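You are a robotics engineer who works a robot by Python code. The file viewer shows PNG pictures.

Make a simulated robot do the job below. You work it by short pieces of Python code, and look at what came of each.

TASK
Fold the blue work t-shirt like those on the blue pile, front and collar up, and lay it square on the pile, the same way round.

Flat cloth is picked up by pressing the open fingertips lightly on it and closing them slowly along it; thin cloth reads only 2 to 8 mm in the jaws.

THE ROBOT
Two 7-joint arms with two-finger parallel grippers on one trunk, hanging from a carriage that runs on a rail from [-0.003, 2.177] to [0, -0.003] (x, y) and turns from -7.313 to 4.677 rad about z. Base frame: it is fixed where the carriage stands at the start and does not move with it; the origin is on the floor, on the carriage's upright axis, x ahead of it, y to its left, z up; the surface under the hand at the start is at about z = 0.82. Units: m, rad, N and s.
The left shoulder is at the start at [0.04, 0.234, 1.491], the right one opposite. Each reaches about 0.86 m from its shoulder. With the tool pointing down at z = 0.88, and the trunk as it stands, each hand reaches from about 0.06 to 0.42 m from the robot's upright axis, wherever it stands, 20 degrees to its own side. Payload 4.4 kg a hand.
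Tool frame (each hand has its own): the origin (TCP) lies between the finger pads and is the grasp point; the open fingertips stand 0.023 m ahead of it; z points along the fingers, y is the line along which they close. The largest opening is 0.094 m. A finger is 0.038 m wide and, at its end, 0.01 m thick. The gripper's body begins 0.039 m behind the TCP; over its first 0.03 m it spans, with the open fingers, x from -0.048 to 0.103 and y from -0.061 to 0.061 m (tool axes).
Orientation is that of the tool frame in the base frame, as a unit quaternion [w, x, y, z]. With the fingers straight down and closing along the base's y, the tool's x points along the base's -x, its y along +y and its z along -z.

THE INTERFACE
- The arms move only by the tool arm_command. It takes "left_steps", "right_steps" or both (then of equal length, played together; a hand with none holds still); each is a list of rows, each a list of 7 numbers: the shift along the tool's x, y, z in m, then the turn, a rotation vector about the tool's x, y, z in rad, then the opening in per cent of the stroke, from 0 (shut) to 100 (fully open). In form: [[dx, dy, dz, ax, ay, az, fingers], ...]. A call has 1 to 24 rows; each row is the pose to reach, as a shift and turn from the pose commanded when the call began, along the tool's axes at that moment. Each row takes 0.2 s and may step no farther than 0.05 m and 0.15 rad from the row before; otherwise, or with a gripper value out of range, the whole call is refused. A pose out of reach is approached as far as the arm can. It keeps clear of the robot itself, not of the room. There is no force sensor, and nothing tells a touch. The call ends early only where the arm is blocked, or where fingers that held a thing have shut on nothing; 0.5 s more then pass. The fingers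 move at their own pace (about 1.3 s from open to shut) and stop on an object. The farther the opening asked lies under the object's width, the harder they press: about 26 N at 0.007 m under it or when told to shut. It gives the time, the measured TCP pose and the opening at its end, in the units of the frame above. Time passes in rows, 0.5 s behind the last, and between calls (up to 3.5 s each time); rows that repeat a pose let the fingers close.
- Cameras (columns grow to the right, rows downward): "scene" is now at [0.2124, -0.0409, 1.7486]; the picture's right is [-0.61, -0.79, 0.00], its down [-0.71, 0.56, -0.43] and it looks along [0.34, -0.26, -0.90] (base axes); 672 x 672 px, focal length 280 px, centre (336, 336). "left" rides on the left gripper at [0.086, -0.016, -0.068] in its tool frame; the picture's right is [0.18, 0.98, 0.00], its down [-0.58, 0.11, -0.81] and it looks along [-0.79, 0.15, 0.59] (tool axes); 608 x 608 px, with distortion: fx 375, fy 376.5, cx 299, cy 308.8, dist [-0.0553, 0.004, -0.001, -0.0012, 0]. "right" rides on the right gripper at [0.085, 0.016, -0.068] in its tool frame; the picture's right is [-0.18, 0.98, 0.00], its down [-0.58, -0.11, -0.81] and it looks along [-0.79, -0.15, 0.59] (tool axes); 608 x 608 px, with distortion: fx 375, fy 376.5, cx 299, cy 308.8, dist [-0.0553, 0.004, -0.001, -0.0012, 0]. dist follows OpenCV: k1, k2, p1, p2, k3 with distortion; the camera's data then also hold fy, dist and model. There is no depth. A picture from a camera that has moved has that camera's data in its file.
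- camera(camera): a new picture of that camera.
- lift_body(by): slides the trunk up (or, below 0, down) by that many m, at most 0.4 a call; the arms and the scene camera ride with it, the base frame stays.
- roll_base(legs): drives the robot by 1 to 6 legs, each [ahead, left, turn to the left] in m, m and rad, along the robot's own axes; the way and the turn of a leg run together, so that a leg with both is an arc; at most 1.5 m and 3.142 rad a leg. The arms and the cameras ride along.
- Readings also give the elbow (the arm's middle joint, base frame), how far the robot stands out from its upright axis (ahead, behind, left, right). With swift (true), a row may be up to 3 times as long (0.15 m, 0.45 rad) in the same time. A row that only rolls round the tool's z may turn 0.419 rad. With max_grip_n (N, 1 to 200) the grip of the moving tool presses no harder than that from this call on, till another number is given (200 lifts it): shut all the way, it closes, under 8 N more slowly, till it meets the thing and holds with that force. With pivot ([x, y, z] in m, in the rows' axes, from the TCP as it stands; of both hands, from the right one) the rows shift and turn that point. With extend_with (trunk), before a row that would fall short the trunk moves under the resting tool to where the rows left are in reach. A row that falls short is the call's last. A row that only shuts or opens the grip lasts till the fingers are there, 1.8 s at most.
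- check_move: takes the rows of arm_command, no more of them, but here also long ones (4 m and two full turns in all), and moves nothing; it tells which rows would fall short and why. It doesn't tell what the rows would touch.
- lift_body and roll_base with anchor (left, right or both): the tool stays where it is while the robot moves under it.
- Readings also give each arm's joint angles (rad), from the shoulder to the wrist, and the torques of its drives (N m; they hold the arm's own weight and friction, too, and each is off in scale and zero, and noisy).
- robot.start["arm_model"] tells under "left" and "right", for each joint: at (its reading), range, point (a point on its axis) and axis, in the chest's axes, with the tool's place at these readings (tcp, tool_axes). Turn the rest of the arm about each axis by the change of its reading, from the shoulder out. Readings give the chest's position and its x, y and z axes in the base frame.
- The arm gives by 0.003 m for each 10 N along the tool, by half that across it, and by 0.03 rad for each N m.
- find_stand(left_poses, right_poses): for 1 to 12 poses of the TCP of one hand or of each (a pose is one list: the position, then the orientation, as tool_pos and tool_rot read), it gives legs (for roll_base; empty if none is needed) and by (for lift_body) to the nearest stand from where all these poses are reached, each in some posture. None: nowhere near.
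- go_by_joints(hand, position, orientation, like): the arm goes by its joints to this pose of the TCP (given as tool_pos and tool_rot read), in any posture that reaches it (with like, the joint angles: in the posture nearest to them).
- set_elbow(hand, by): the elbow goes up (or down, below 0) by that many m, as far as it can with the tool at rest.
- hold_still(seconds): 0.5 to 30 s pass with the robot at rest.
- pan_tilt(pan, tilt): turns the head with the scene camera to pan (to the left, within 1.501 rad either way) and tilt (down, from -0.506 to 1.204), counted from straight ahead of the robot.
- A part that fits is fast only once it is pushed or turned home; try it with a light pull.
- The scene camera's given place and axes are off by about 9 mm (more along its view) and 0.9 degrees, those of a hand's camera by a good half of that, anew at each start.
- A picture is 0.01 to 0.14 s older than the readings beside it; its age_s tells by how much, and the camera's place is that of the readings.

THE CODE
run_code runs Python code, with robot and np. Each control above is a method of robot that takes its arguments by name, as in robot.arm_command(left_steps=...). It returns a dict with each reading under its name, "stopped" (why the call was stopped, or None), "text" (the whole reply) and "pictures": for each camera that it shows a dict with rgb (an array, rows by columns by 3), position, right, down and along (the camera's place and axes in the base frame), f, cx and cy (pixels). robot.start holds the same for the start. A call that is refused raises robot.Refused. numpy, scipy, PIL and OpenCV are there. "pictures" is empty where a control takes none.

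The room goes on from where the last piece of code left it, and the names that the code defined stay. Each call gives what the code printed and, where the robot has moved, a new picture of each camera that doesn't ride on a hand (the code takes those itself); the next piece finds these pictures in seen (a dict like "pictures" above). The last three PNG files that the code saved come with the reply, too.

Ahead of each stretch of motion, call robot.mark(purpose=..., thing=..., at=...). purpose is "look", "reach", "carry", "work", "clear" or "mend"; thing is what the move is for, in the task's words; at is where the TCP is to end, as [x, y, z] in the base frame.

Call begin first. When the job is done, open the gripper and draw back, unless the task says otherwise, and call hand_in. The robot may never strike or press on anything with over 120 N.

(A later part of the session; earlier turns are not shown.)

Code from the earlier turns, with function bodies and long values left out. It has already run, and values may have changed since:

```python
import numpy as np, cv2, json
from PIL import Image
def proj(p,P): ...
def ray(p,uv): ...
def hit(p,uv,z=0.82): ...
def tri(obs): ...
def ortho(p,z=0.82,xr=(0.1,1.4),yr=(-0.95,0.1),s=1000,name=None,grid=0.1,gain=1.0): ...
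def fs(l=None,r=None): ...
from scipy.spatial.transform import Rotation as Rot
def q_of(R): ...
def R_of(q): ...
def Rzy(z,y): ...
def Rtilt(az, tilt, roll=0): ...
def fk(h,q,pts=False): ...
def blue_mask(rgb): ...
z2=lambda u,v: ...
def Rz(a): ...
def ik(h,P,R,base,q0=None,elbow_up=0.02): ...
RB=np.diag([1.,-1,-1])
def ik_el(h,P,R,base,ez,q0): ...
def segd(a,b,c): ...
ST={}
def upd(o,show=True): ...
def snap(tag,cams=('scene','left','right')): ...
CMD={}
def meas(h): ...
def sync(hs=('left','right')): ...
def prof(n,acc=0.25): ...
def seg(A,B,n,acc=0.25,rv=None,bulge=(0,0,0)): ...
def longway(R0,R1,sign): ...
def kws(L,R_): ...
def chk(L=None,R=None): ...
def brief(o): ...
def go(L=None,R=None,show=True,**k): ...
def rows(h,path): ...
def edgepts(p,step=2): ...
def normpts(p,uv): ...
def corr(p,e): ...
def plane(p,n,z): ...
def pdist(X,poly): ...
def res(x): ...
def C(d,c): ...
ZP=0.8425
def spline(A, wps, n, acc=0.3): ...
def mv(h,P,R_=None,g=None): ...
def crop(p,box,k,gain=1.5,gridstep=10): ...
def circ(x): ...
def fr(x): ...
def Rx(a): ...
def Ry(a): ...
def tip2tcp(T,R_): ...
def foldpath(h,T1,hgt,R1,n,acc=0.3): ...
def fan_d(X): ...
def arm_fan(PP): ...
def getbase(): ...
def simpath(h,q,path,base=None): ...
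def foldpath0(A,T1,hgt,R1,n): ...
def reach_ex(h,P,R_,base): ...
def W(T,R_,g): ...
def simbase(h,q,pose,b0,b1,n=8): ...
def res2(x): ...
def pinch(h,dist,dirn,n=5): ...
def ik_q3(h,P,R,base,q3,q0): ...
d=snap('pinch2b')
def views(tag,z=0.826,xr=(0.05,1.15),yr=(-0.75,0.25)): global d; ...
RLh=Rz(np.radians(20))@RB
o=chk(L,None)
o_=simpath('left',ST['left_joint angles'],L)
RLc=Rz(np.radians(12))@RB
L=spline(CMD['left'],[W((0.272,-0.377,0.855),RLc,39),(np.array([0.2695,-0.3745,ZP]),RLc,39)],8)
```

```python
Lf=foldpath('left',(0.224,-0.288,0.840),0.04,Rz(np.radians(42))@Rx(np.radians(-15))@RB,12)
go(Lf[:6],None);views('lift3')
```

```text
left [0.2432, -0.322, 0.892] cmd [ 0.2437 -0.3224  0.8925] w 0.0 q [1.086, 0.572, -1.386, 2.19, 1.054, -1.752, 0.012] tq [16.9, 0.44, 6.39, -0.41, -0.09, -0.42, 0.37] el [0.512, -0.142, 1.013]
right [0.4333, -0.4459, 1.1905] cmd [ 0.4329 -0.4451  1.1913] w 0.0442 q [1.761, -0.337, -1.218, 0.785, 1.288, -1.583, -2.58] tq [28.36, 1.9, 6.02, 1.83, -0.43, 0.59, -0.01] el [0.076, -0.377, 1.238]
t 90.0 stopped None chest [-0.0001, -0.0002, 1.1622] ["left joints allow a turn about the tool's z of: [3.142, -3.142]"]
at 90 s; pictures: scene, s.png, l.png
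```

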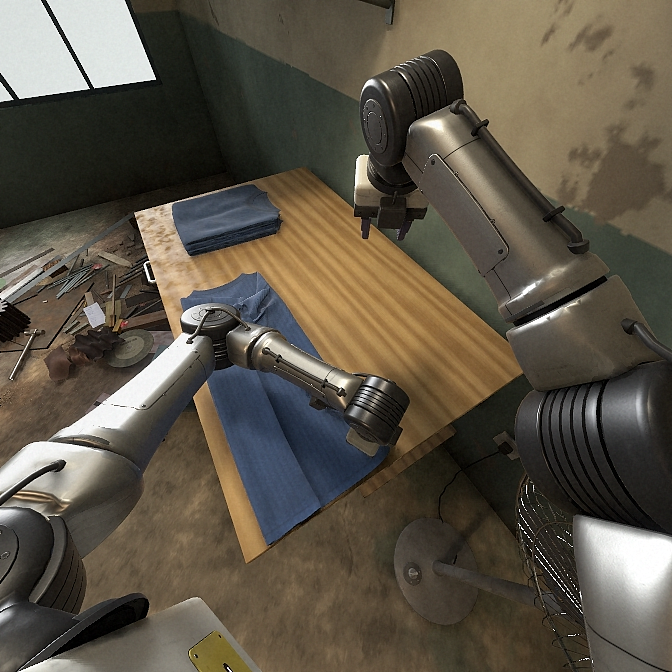

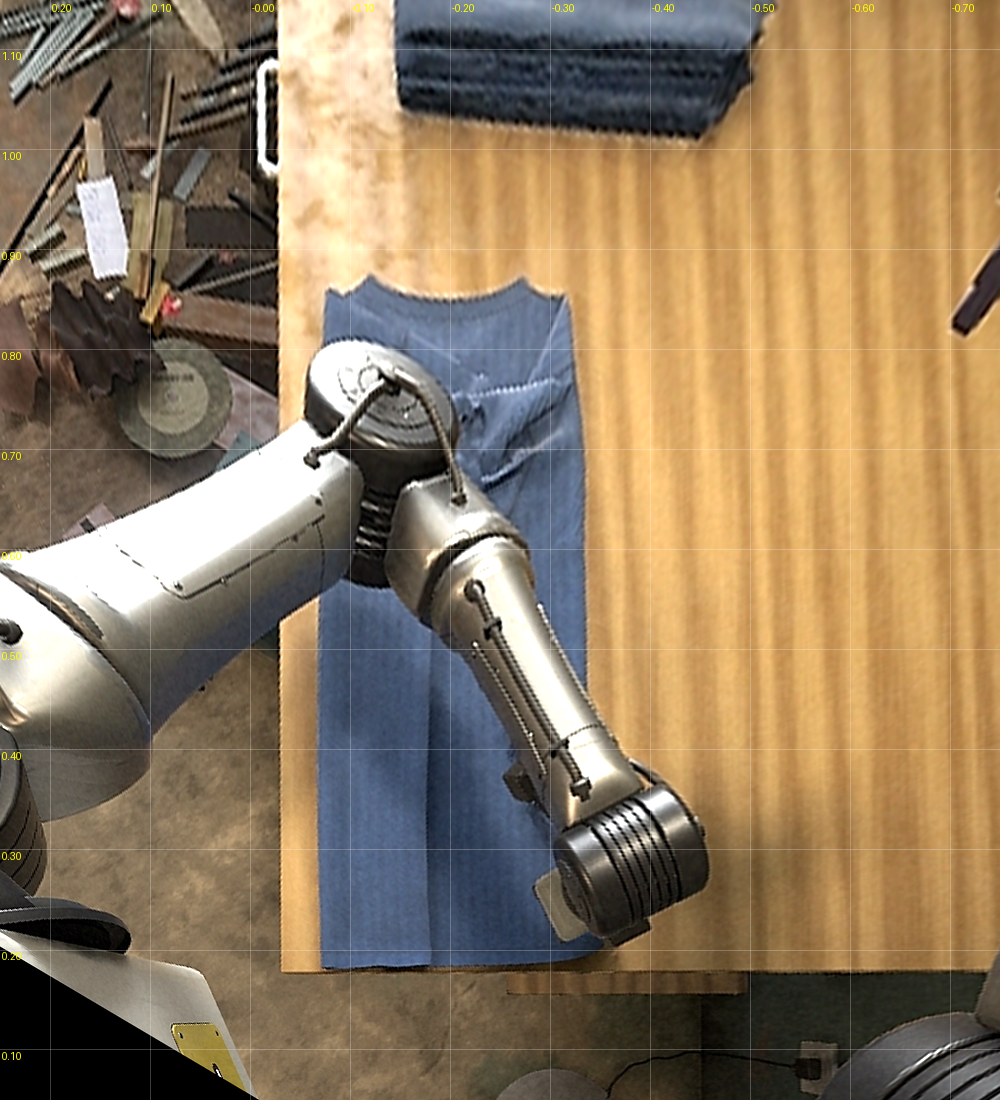

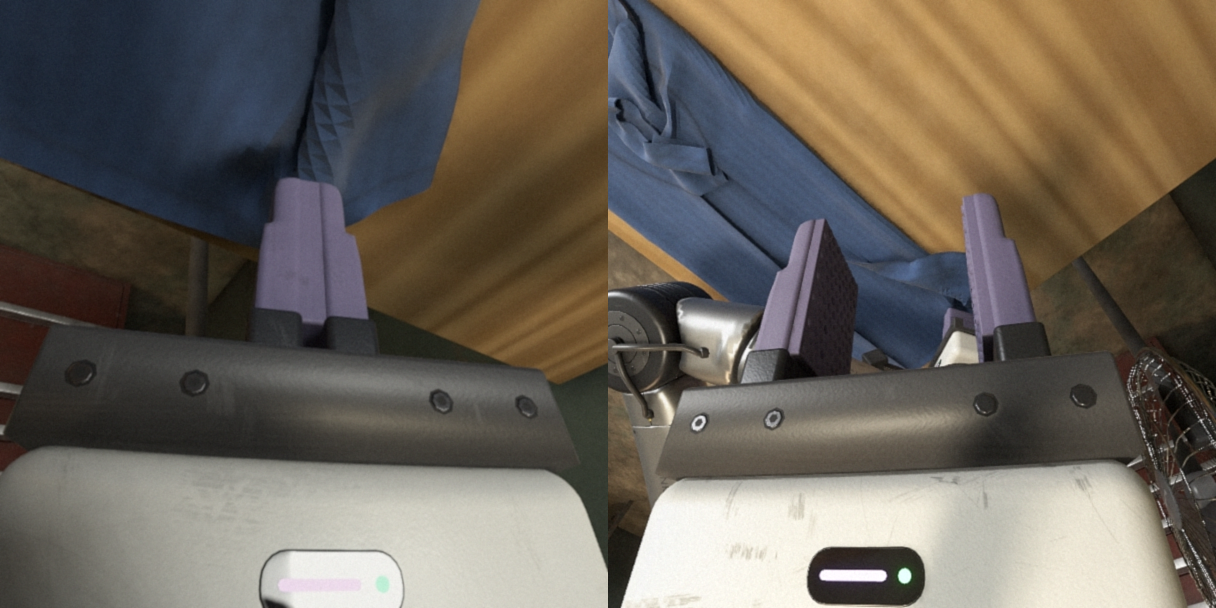

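```python
ortho(C(d,'left'),z=0.828,xr=(0.1,0.45),yr=(-0.5,-0.2),s=2500,gain=1.8,grid=0.05,name='l.png')
ortho(C(d,'right'),z=0.828,xr=(0.1,0.45),yr=(-0.5,-0.2),s=2500,gain=1.8,grid=0.05,name='s.png')
crop(d['left'],(200,0,520,300),3,2.2,40).save('r.png')
```

```text
at 90 s; pictures: l.png, s.png, r.png
```

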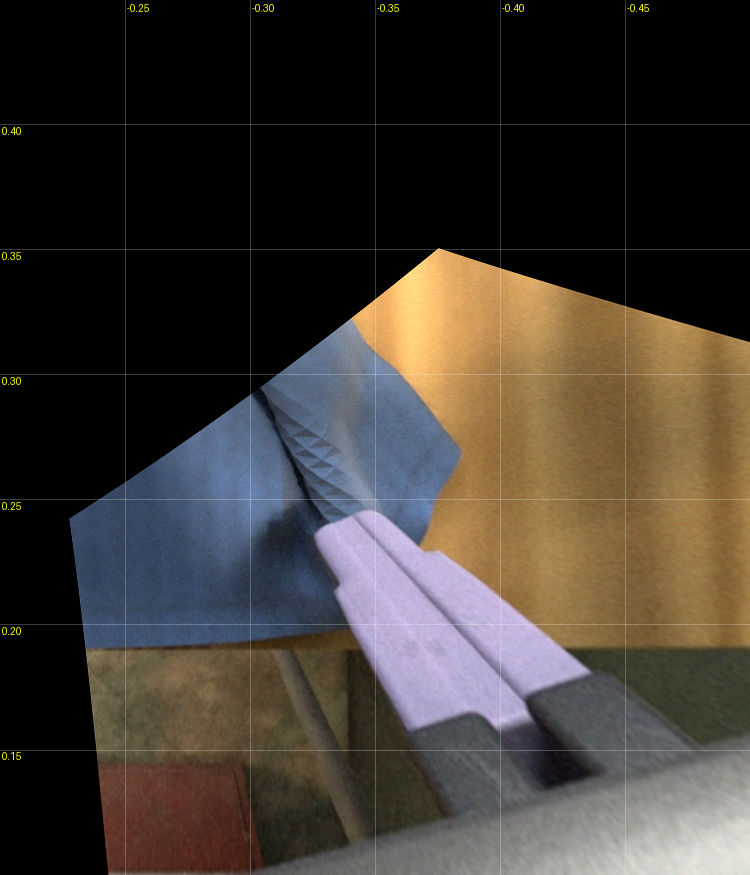

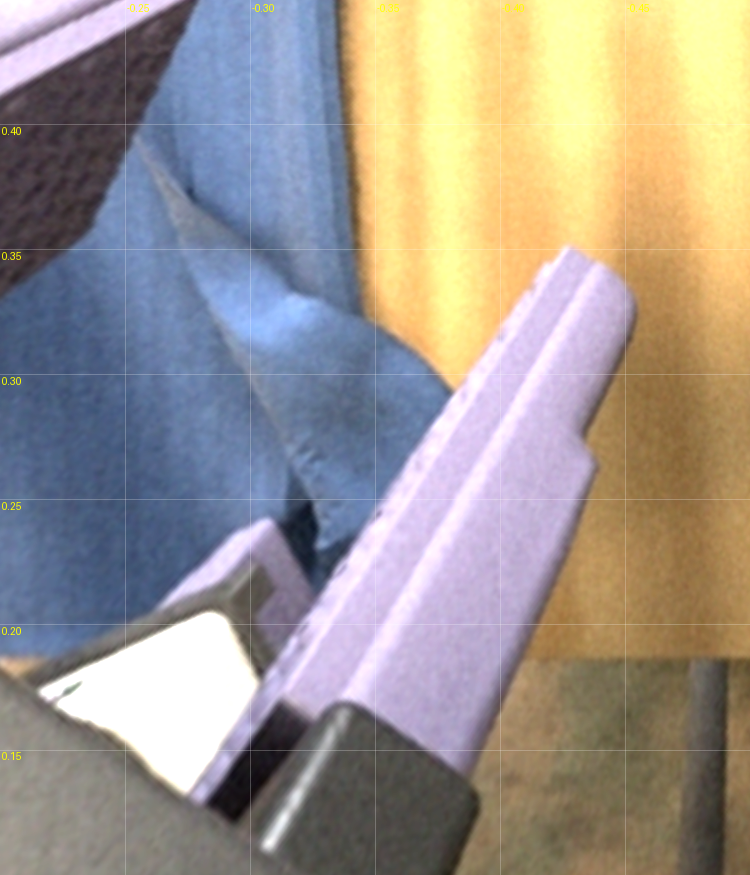

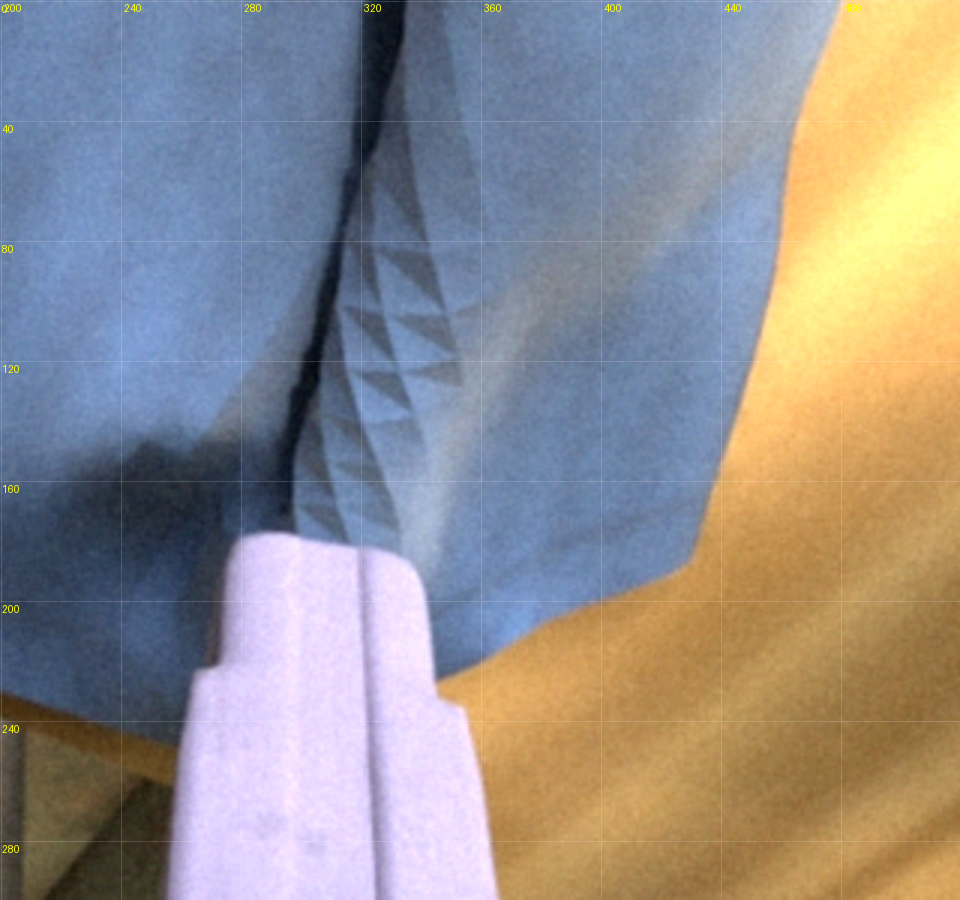

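```python
RP=Rz(np.radians(32))@RB
L=spline(CMD['left'],[W((0.34,-0.315,0.875),RP,0),W((0.385,-0.305,0.855),RP,0),W((0.385,-0.303,0.8315),RP,0)],8)
L+=spline(L[-1],[W((0.34,-0.283,0.831),RP,0),W((0.27,-0.275,0.831),RP,0),W((0.215,-0.272,0.831),RP,0),W((0.205,-0.235,0.832),RP,0),W((0.27,-0.215,0.885),Rz(np.radians(15))@RB,0)],16,0.15)
o=chk(L,None)
if 'short' not in o['text']:
    robot.mark(purpose="mend",thing="blue work t-shirt (turn the far hem corner in)",at=[0.205,-0.235,0.855])
    go(L,None);views('plow2')
```

```text
CHECK every row is in reach
left [0.2698, -0.2151, 0.9077] cmd [ 0.27  -0.215  0.908] w 0.0 q [1.038, 0.808, -1.351, 2.48, 1.204, -1.742, -0.126] tq [14.21, 2.04, 6.02, 0.37, 0.17, -0.37, 0.24] el [0.558, -0.066, 1.025]
right [0.4334, -0.4461, 1.1905] cmd [ 0.4329 -0.4451  1.1913] w 0.0442 q [1.763, -0.339, -1.218, 0.785, 1.29, -1.583, -2.581] tq [28.99, 1.63, 6.25, 1.57, -0.43, 0.49, -0.13] el [0.076, -0.377, 1.238]
t 95.3 stopped None chest [-0.0, -0.0004, 1.1615] ["left joints allow a turn about the tool's z of: [2.967, -3.142]"]
at 95 s; pictures: scene, s.png, l.png
```

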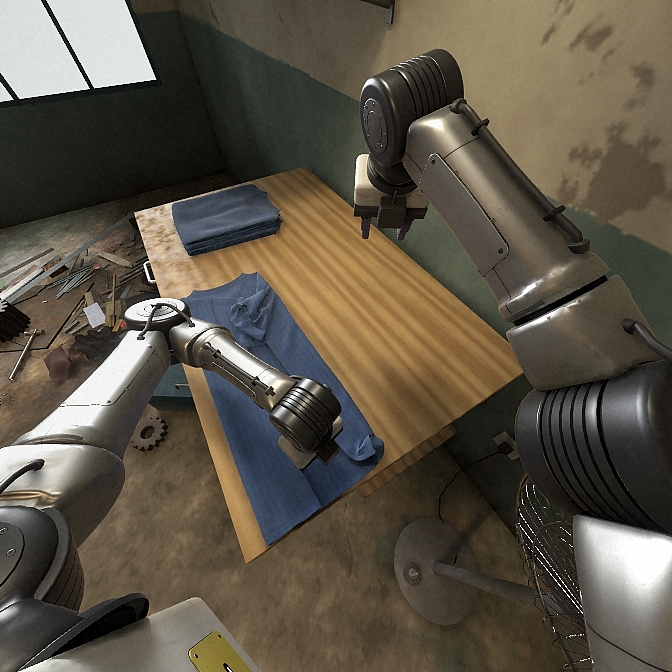

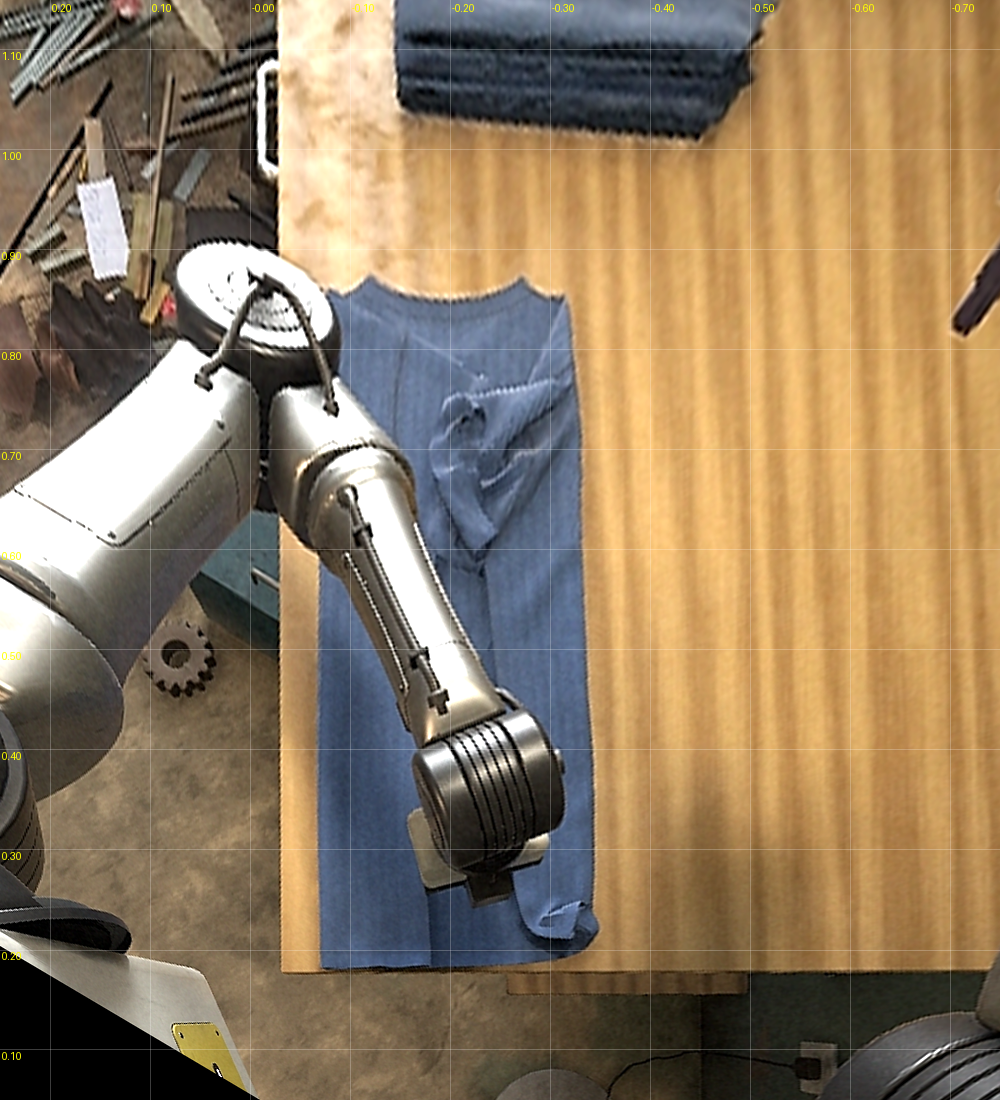

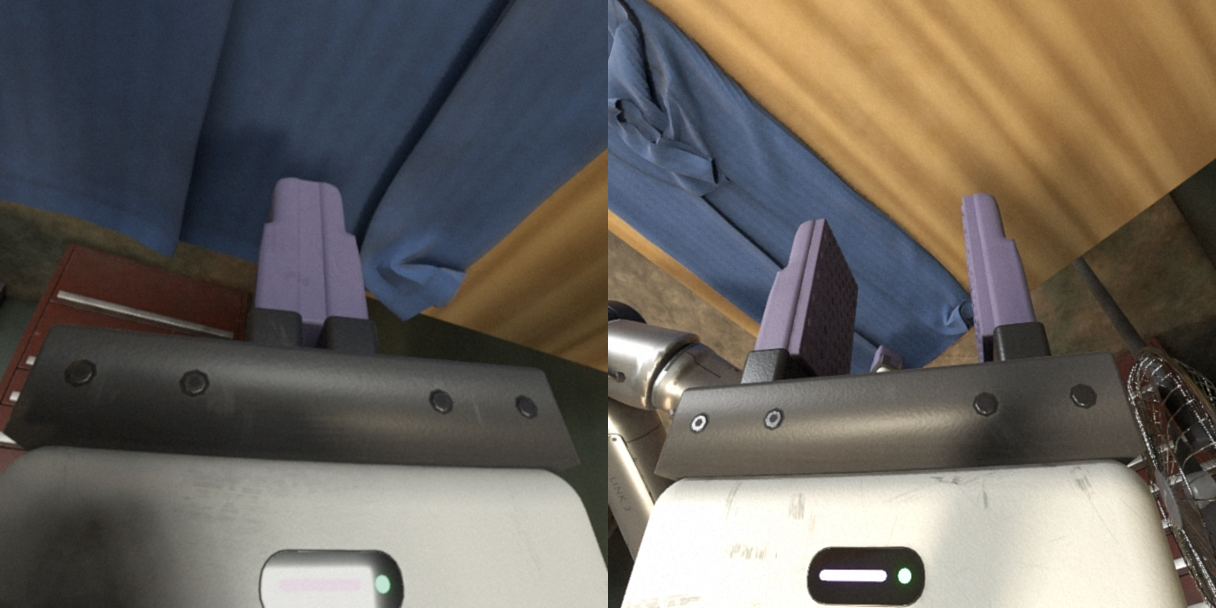

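```python
for z in (0.845,):
    a=ortho(C(d,'scene'),z=z,xr=(0.55,0.88),yr=(-0.36,-0.1),s=2500,gain=1.8,grid=0.05)
    b=ortho(C(d,'right'),z=z,xr=(0.55,0.88),yr=(-0.36,-0.1),s=2500,gain=1.8,grid=0.05)
    Image.fromarray(np.hstack([np.array(a),np.array(b)])).save('s.png')
a=ortho(C(d,'scene'),z=0.835,xr=(0.15,0.35),yr=(-0.4,-0.2),s=3000,gain=1.8,grid=0.05)
b=ortho(C(d,'left'),z=0.835,xr=(0.15,0.35),yr=(-0.4,-0.2),s=3000,gain=1.8,grid=0.05)
Image.fromarray(np.hstack([np.array(a),np.array(b)])).save('l.png')
```

```text
at 95 s; pictures: s.png, l.png
```

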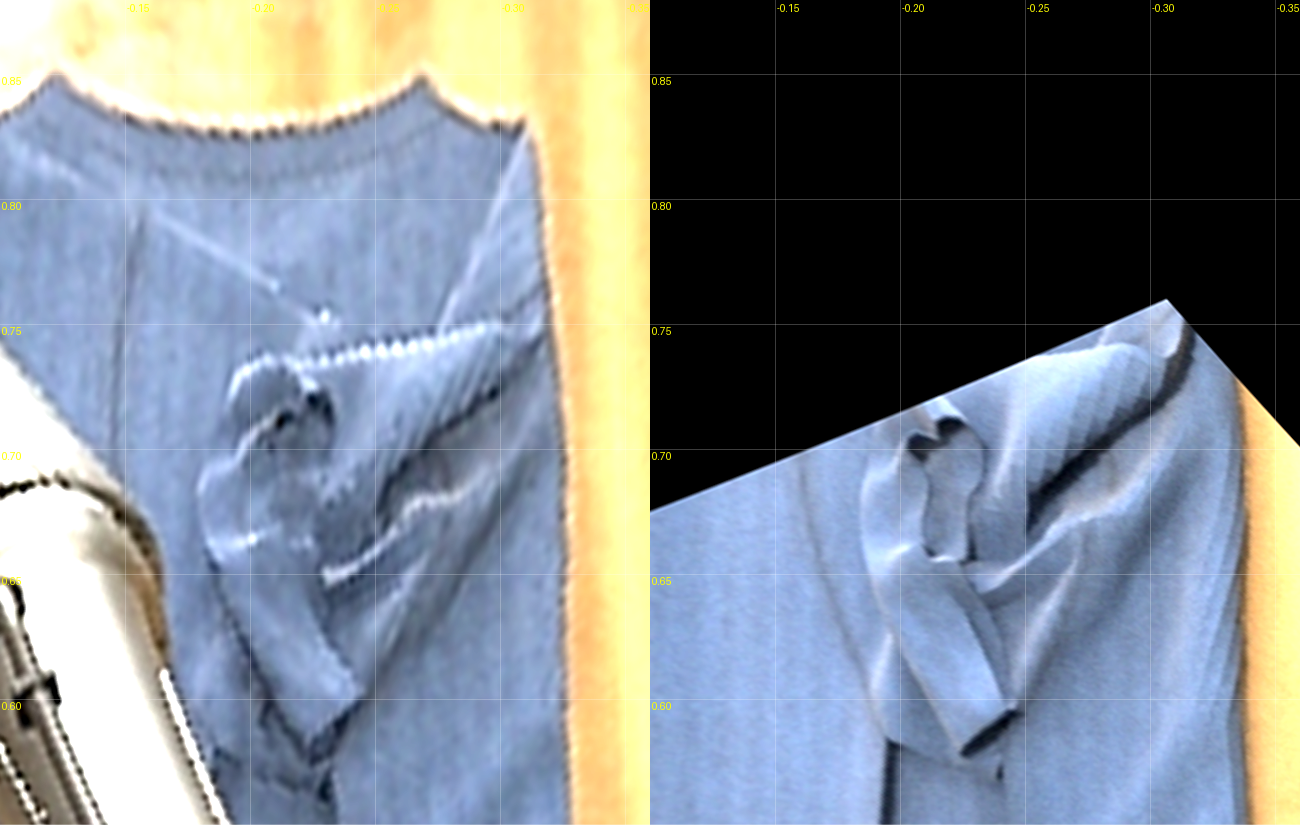

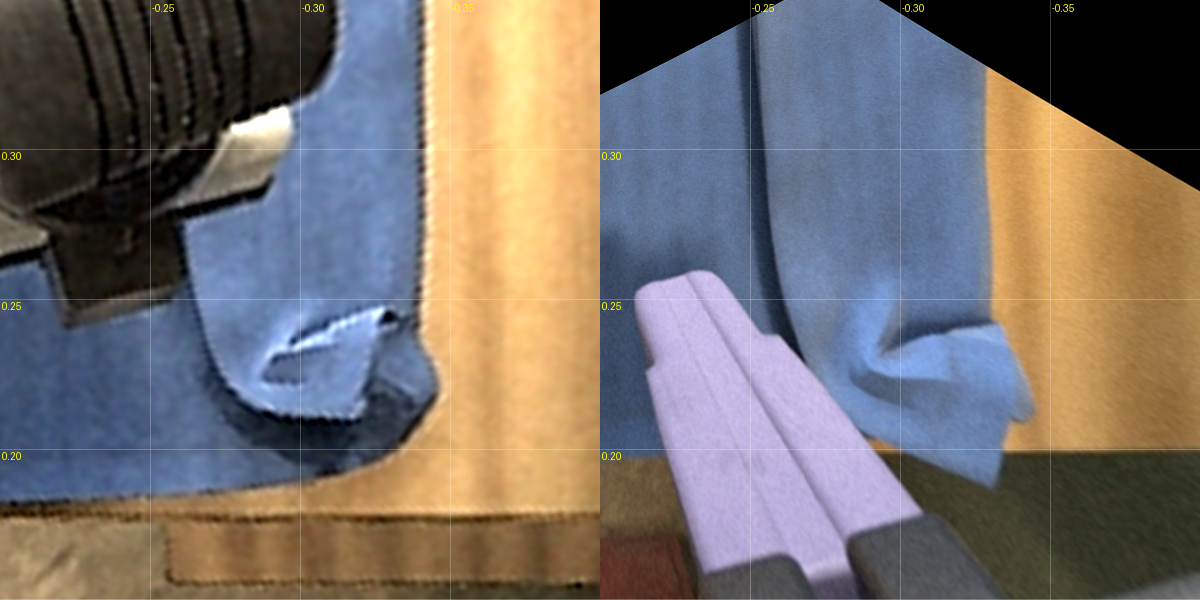

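```python
RP=Rz(np.radians(50))@RB;RQ=Rz(np.radians(-30))@RB
L=spline(CMD['left'],[W((0.275,-0.30,0.865),RP,0),W((0.272,-0.322,0.834),RP,0)],7)
L+=spline(L[-1],[W((0.23,-0.305,0.833),RP,0),W((0.19,-0.262,0.833),RP,0),W((0.20,-0.24,0.86),RP,0),W((0.27,-0.245,0.885),Rz(np.radians(35))@RB,0)],10,0.2)
L2=spline(L[-1],[W((0.55,-0.28,0.885),Rz(np.radians(-18))@RB,0),W((0.645,-0.295,0.862),RQ,0),W((0.655,-0.292,0.837),RQ,0)],12,0.2)
L2+=spline(L2[-1],[W((0.70,-0.24,0.84),RQ,0),W((0.735,-0.17,0.839),Rz(np.radians(-10))@RB,0),W((0.735,-0.115,0.838),RB,0),W((0.72,-0.09,0.885),RB,0)],12,0.2)
o=chk(L,None)
if 'short' not in o['text']:
    robot.mark(purpose="work",thing="blue work t-shirt (smooth the hem corner and far sleeve)",at=[0.735,-0.115,0.86])
    go(L,None,False);go(L2,None);views('smooth2')
```

```text
CHECK every row is in reach
Traceback (most recent call last):
  File "code47", line 10, in <module>
    go(L,None,False);go(L2,None);views('smooth2')
    ~~^^^^^^^^^^^^^^
  File "code11", line 37, in go
    o=robot.arm_command(**kws(L,R),**k); upd(o,False)
Refused: row 2 steps farther than a row can; nothing moved
at 95 s; pictures: scene
```

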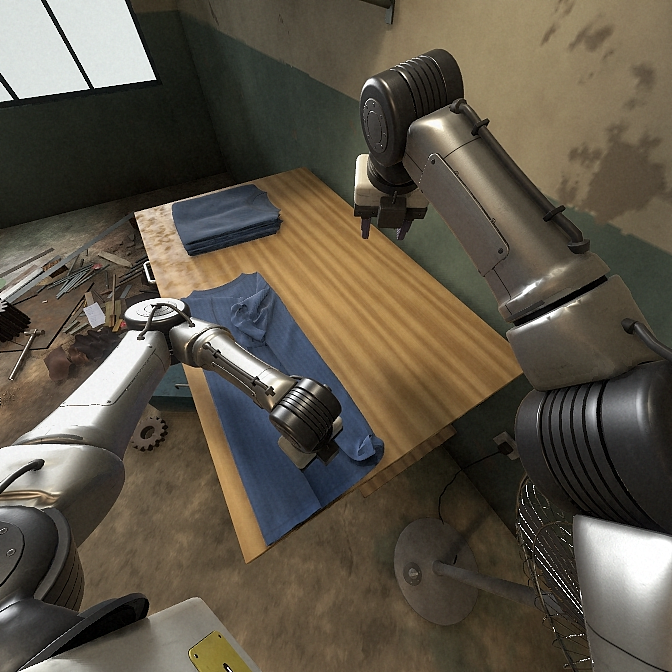

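```python
def maxstep(A,path):
    P=[A]+list(path)
    return max(max(np.linalg.norm(np.array(b[0])-a[0])/0.05,Rot.from_matrix(a[1].T@b[1]).magnitude()/0.15) for a,b in zip(P[:-1],P[1:]))
def sp(A,wps,n,acc=0.25):
    while True:
        p_=spline(A,wps,n,acc)
        if maxstep(A,p_)<0.97: return p_
        n+=1
RP=Rz(np.radians(42))@RB;RQ=Rz(np.radians(-25))@RB
L=sp(CMD['left'],[W((0.275,-0.30,0.868),RP,0),W((0.272,-0.32,0.834),RP,0)],7)
L+=sp(L[-1],[W((0.23,-0.305,0.833),RP,0),W((0.19,-0.262,0.833),RP,0),W((0.20,-0.24,0.86),RP,0),W((0.27,-0.245,0.885),Rz(np.radians(30))@RB,0)],10,0.2)
L2=sp(L[-1],[W((0.55,-0.28,0.885),Rz(np.radians(-14))@RB,0),W((0.645,-0.295,0.862),RQ,0),W((0.655,-0.292,0.837),RQ,0)],11,0.2)
L2+=sp(L2[-1],[W((0.70,-0.24,0.84),RQ,0),W((0.735,-0.17,0.839),Rz(np.radians(-10))@RB,0),W((0.735,-0.115,0.838),RB,0),W((0.72,-0.09,0.885),RB,0)],11,0.2)
print(len(L),len(L2))
if len(L)<=24 and len(L2)<=24:
    go(L,None,False);go(L2,None);views('smooth2')
```

```text
18 23
left [0.7196, -0.089, 0.9078] cmd [ 0.72  -0.09   0.908] w 0.0 q [1.061, 1.609, -1.342, 1.665, 1.564, -1.288, -1.929] tq [8.92, 9.49, 8.24, -3.0, 0.21, -0.41, 0.23] el [0.581, 0.193, 1.16]
right [0.4332, -0.4459, 1.1903] cmd [ 0.4329 -0.4451  1.1913] w 0.0442 q [1.761, -0.337, -1.218, 0.787, 1.29, -1.583, -2.58] tq [28.83, 1.77, 6.06, 1.47, -0.37, 0.52, -0.04] el [0.076, -0.377, 1.237]
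t 104.3 stopped None chest [-0.0, -0.0003, 1.1616] ["left joints allow a turn about the tool's z of: [1.047, -4.887]"]
at 104 s; pictures: scene, s.png, l.png
```

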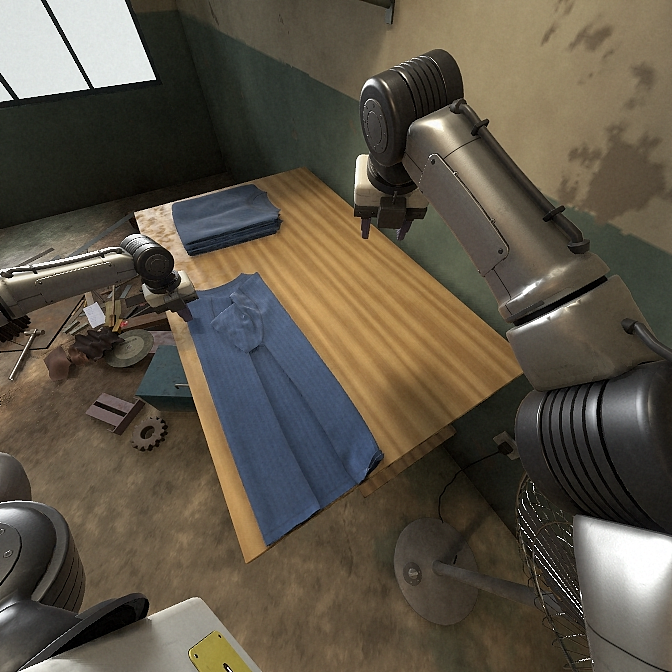

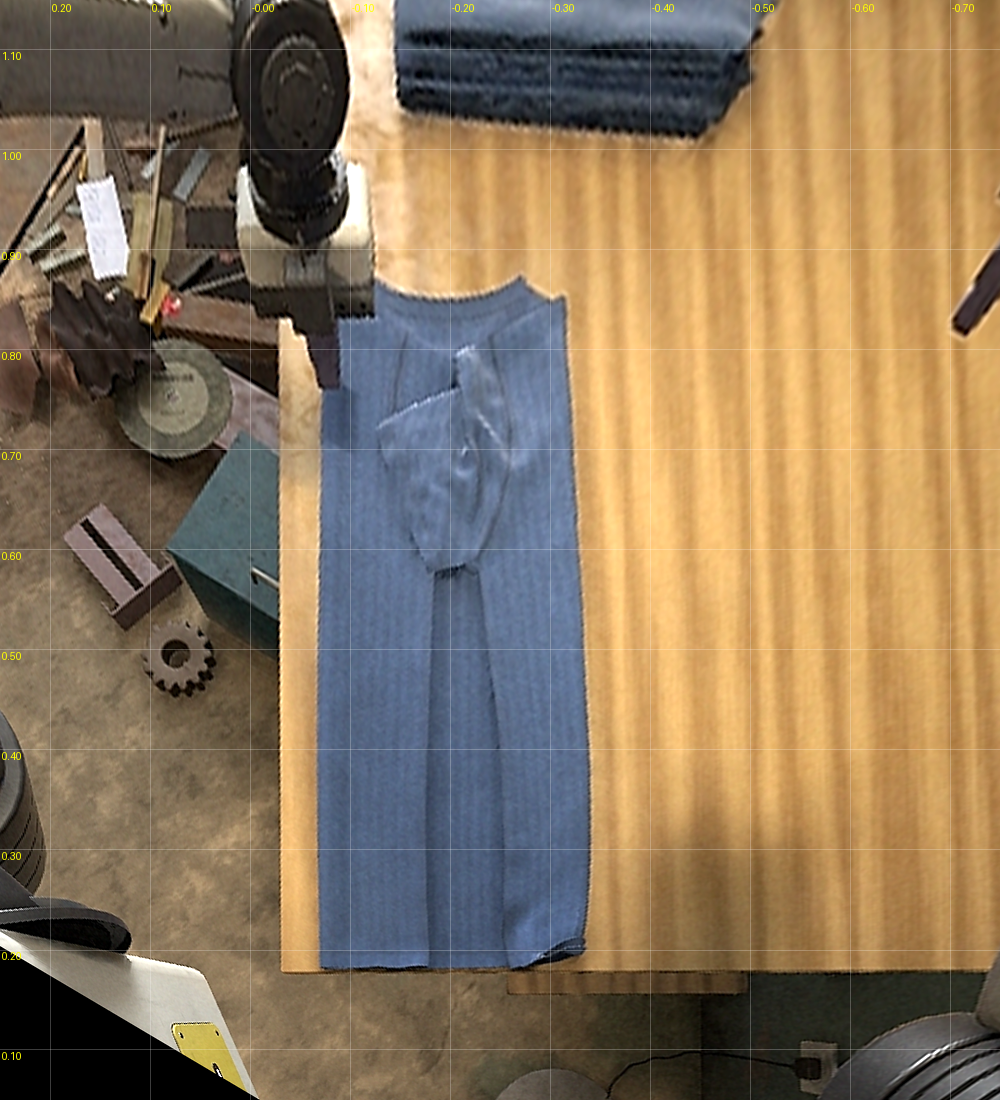

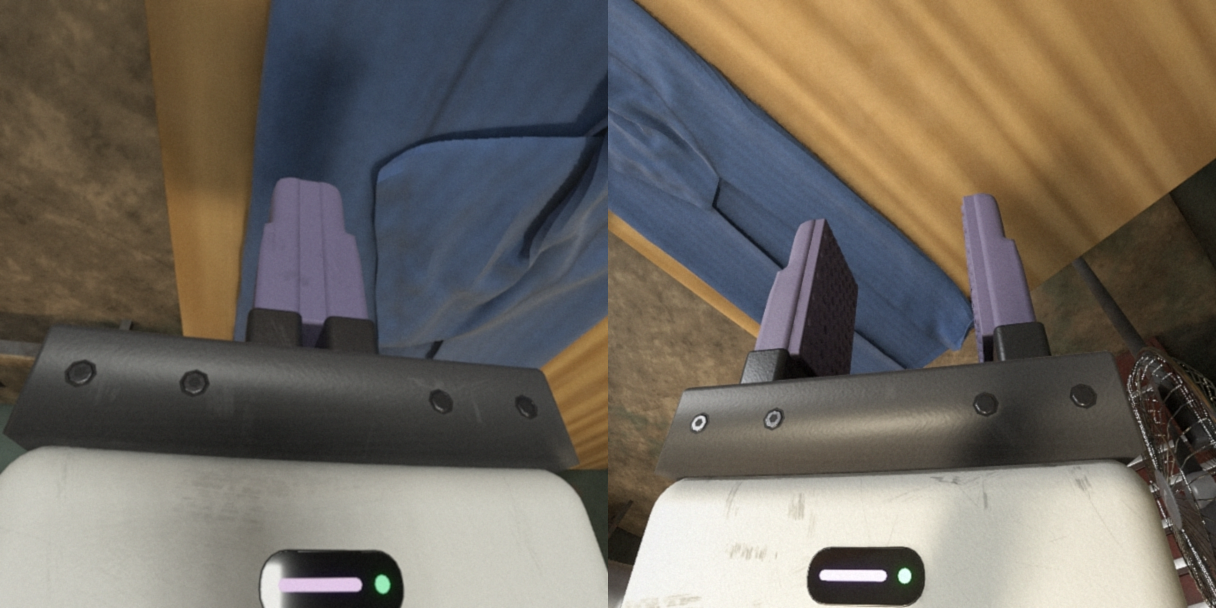

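```python
L=sp(CMD['left'],[W((0.50,-0.20,0.875),RB,0),W((0.46,-0.208,0.85),RB,0),(np.array([0.46,-0.208,0.8435]),RB,0)],11)
L+=seg(L[-1],(np.array([0.335,-0.208,0.8435]),RB,0),9,0.3)
print(len(L))
o=chk(L,None)
if 'short' not in o['text']:
    robot.mark(purpose="carry",thing="blue work t-shirt (slide the strip into reach)",at=[0.335,-0.208,0.845])
    go(L,None);views('slide1')
```

```text
20
CHECK every row is in reach
left [0.3364, -0.2087, 0.8453] cmd [ 0.335  -0.208   0.8435] w 0.0 q [1.035, 1.009, -1.524, 2.37, 1.077, -1.494, -0.611] tq [10.86, 2.99, 4.24, 0.89, 0.41, -0.03, 0.36] el [0.584, 0.0, 1.047]
right [0.434, -0.4459, 1.1907] cmd [ 0.4329 -0.4451  1.1913] w 0.0442 q [1.763, -0.339, -1.218, 0.784, 1.29, -1.583, -2.581] tq [27.83, 2.07, 5.98, 1.9, -0.4, 0.57, -0.06] el [0.076, -0.377, 1.237]
t 108.7 stopped None chest [0.0007, -0.0005, 1.161] ["left joints allow a turn about the tool's z of: [2.443, -3.84]"]
at 109 s; pictures: scene, s.png, l.png
```

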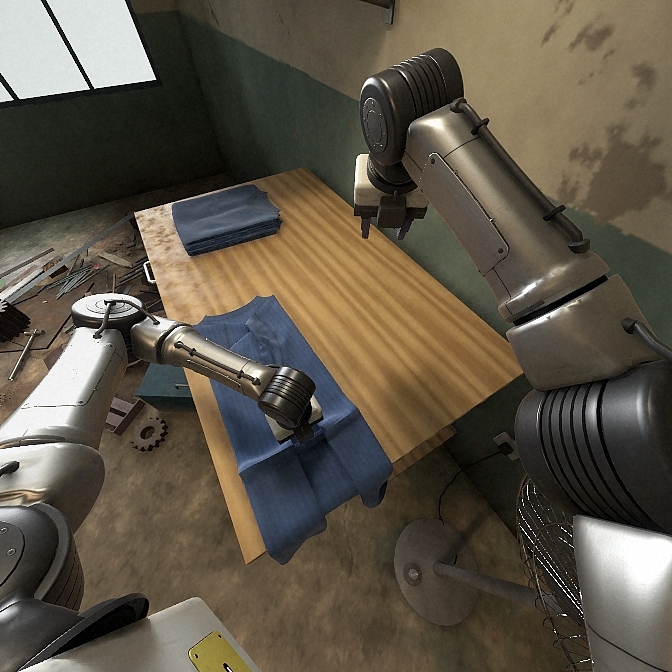

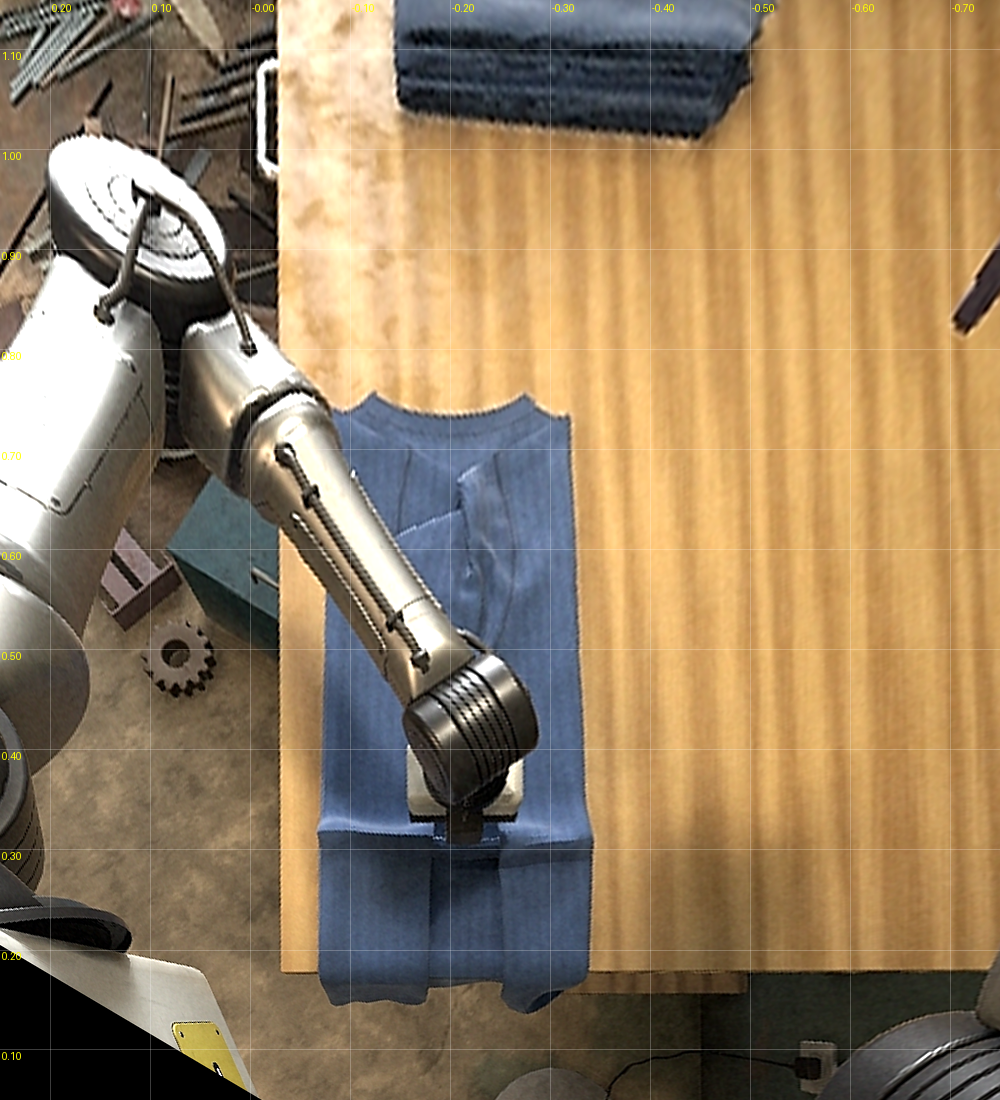

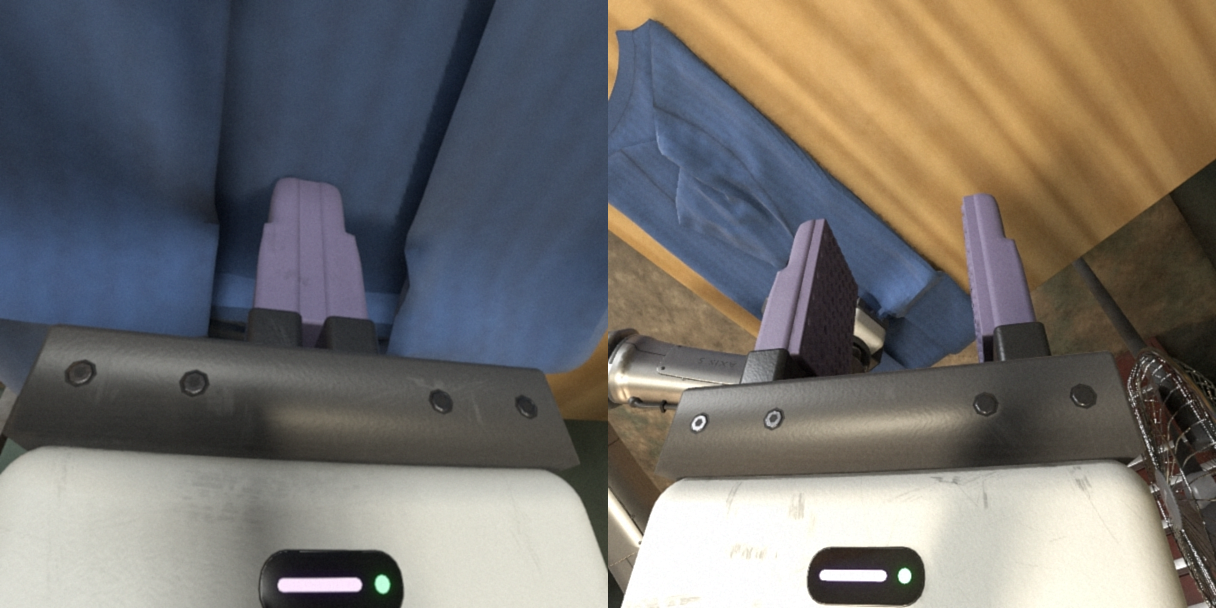

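```python
RLt=Rz(np.radians(90))@RB;RRt=Rz(np.radians(-90))@RB
L=sp(CMD['left'],[W((0.34,-0.205,0.875),Rz(np.radians(5))@RB,10),W((0.60,-0.10,0.90),RLt,53)],12,0.15)
b1=(0,np.radians(-6),1.16)
oL=simpath('left',ST['left_joint angles'],L);print(len(L),np.round(oL[-1][0],2))
o_=simbase('left',oL[-1][0],L[-1],getbase(),b1);print(np.round(o_[-1][0],2),np.round(o_[-1][2][3],2),max(x[1] for x in o_))
o_=simbase('right',ST['right_joint angles'],CMD['right'],getbase(),b1,12)
print([round(float(arm_fan(x[2])),3) for x in o_]);print([np.round(x[2][3],2).tolist() for x in o_]);print(np.round(o_[-1][0],2),max(x[1] for x in o_))
R=sp(CMD['right'],[W((0.69,-0.295,0.86),RRt,53)],12)
o2=simpath('right',o_[-1][0],R,b1);print([round(float(arm_fan(x[2])),3) for x in o2],np.round(o2[-1][0],2))
print(reach_ex('left',(0.692,-0.10,0.845),RLt,b1),reach_ex('right',(0.69,-0.297,0.845),RRt,b1))
```

```text
17 [ 1.09  1.68 -1.36  2.09  1.48 -1.31  0.01]
[ 1.35  0.05 -1.41  1.08  1.31 -1.6  -0.46] [0.43 0.18 1.08] 0.0001680279659226413
[0.103, 0.087, 0.076, 0.066, 0.062, 0.059, 0.058, 0.061, 0.065, 0.07, 0.077, 0.085]
[[0.08, -0.41, 1.23], [0.08, -0.44, 1.23], [0.08, -0.46, 1.22], [0.09, -0.48, 1.22], [0.1, -0.5, 1.21], [0.11, -0.52, 1.21], [0.12, -0.54, 1.2], [0.13, -0.55, 1.2], [0.13, -0.56, 1.19], [0.14, -0.57, 1.19], [0.15, -0.58, 1.18], [0.16, -0.58, 1.18]]
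[ 1.61  1.15 -1.06  1.95  1.4  -1.95 -1.94] 0.00012673947639538655
[0.087, 0.092, 0.101, 0.112, 0.125, 0.138, 0.151, 0.166, 0.178, 0.178, 0.178, 0.178] [ 1.31  0.25 -1.22  0.61  1.19 -1.52 -1.35]
0.7248637767673985 0.6944152655855241
at 109 s; pictures: none, as the robot has not moved
```

```python
L=seg(CMD['left'],(np.array([0.30,-0.208,0.8435]),RB,0),4,0.3)
L+=sp(L[-1],[W((0.312,-0.205,0.88),Rz(np.radians(5))@RB,10),W((0.58,-0.10,0.90),RLt,53)],12,0.15)
o=chk(L,None)
if 'short' not in o['text']:
    robot.mark(purpose="carry",thing="blue work t-shirt (slide the strip into reach)",at=[0.30,-0.208,0.845])
    go(L[:4],None,False)
    robot.mark(purpose="reach",thing="blue work t-shirt (shoulders)",at=[0.66,-0.10,0.845])
    go(L[4:],None)
    o=upd(robot.set_elbow(hand='right',by=0.09),False);print(o['right_elbow'],o['right_joint angles'])
    b1=(0,np.radians(-10),1.16)
    o_=simbase('right',ST['right_joint angles'],CMD['right'],getbase(),b1,12)
    print([round(float(arm_fan(x[2])),3) for x in o_],np.round(o_[-1][0],2),np.round(o_[-1][2][3],2))
    views('slide2')
```

```text
CHECK every row is in reach
left [0.5803, -0.0994, 0.9223] cmd [ 0.58  -0.1    0.923] w 0.049 q [1.0, 1.684, -1.288, 2.147, 1.468, -1.299, 0.073] tq [7.09, 8.66, 7.41, -1.59, 0.1, -0.35, 0.29] el [0.572, 0.215, 1.175]
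right [0.4333, -0.4459, 1.1903] cmd [ 0.4329 -0.4451  1.1913] w 0.0442 q [1.763, -0.339, -1.218, 0.785, 1.29, -1.583, -2.581] tq [28.86, 1.98, 6.16, 1.4, -0.35, 0.55, -0.06] el [0.076, -0.377, 1.237]
t 115.3 stopped None chest [-0.0, -0.0003, 1.1609] ["left joints allow a turn about the tool's z of: [2.967, -2.793]"]
[0.064, -0.345, 1.325] [2.103, -0.346, -1.981, 0.789, 2.159, -1.215, -2.635]
[0.163, 0.155, 0.148, 0.143, 0.138, 0.134, 0.132, 0.13, 0.129, 0.129, 0.129, 0.123] [ 2.69  0.88 -2.54  1.9   1.81 -1.24 -1.98] [ 0.08 -0.53  1.38]
at 117 s; pictures: scene, s.png, l.png
```

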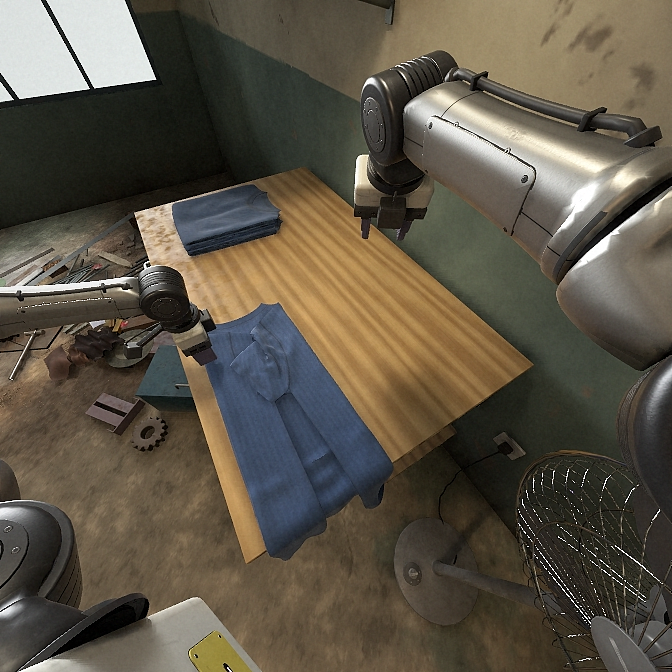

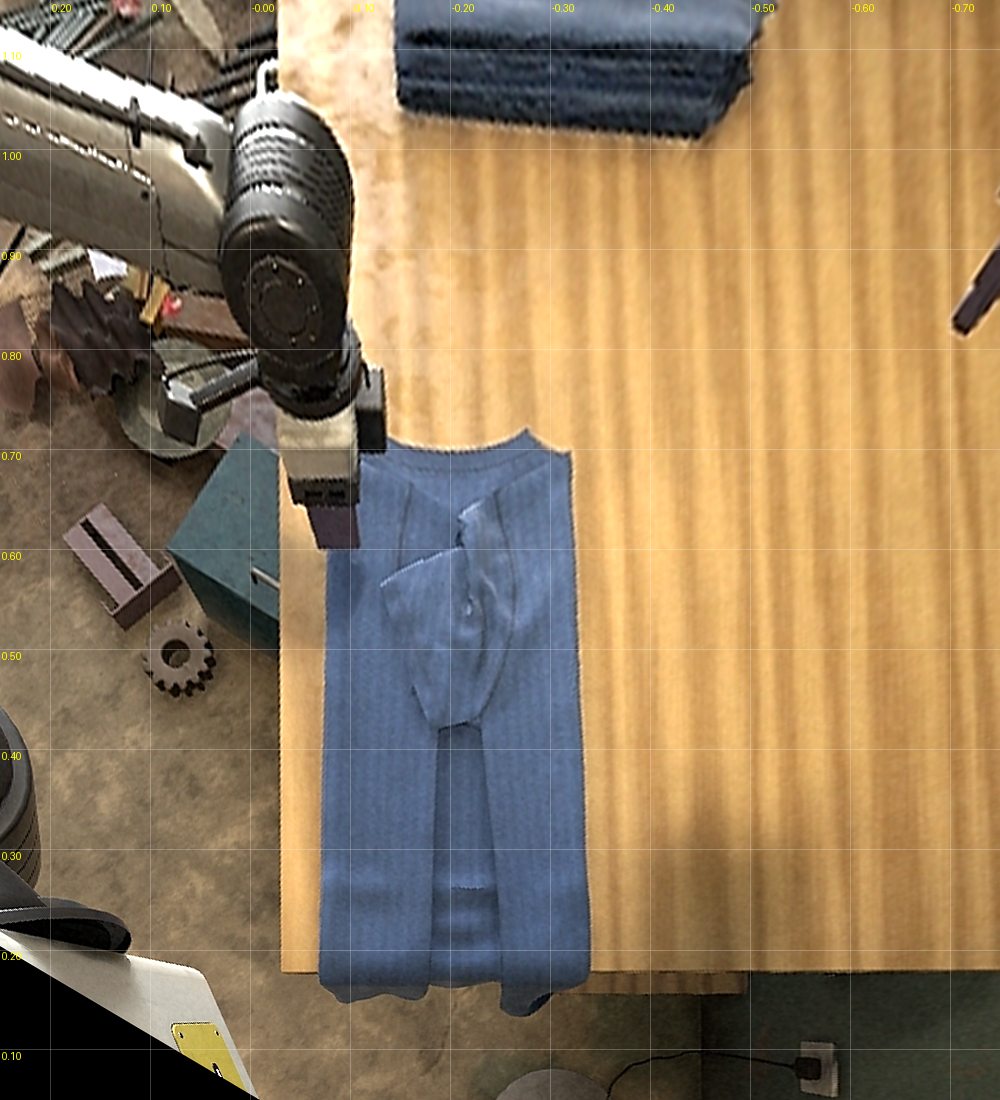

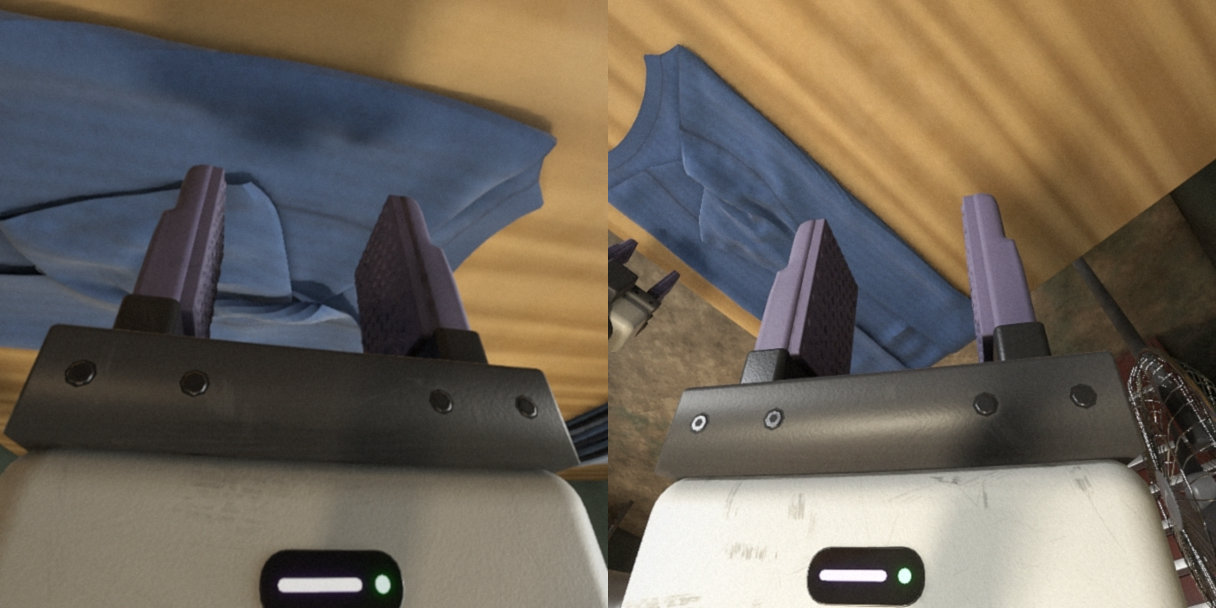

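```python
hd=getbase()[1]
o=upd(robot.roll_base(legs=[[0,0,float(np.radians(-10)-hd)]],anchor='both'),False);sync();brief(o)
o=upd(robot.pan_tilt(pan=-0.15,tilt=1.0),False)
print(np.degrees(getbase()[1]),getbase())
views('turn3')
R=sp(CMD['right'],[W((0.60,-0.34,1.02),Rz(np.radians(-65))@Ry(np.radians(-10))@RB,53),W((0.655,-0.298,0.865),RRt,53)],12)
o2=simpath('right',ST['right_joint angles'],R);print([round(float(arm_fan(x[2])),3) for x in o2],np.round(o2[-1][0],2))
```

```text
left [0.5817, -0.0914, 0.9224] cmd [ 0.5817 -0.0914  0.9224] w 0.049 q [1.325, 0.182, -1.393, 1.272, 1.299, -1.625, -0.33] tq [24.82, -2.24, 7.72, -0.44, 0.12, -0.24, 0.17] el [0.442, 0.204, 1.076]
right [0.4399, -0.4393, 1.1899] cmd [ 0.4399 -0.4393  1.1899] w 0.0442 q [2.695, 0.873, -2.562, 1.906, 1.813, -1.223, -1.981] tq [17.94, -8.67, 7.64, -6.5, -0.57, 0.3, -0.07] el [0.09, -0.531, 1.38]
t 125.3 stopped None chest [-0.0, -0.0004, 1.1616] []
-9.113812032298565 (-0.0003, np.float64(-0.15906602737148573), 1.1617)
[0.132, 0.141, 0.155, 0.168, 0.172, 0.172, 0.172, 0.172, 0.172, 0.172, 0.172, 0.172] [ 1.69  0.2  -2.4   0.84  2.25 -1.09 -1.31]
at 127 s; pictures: scene, s.png, l.png
```

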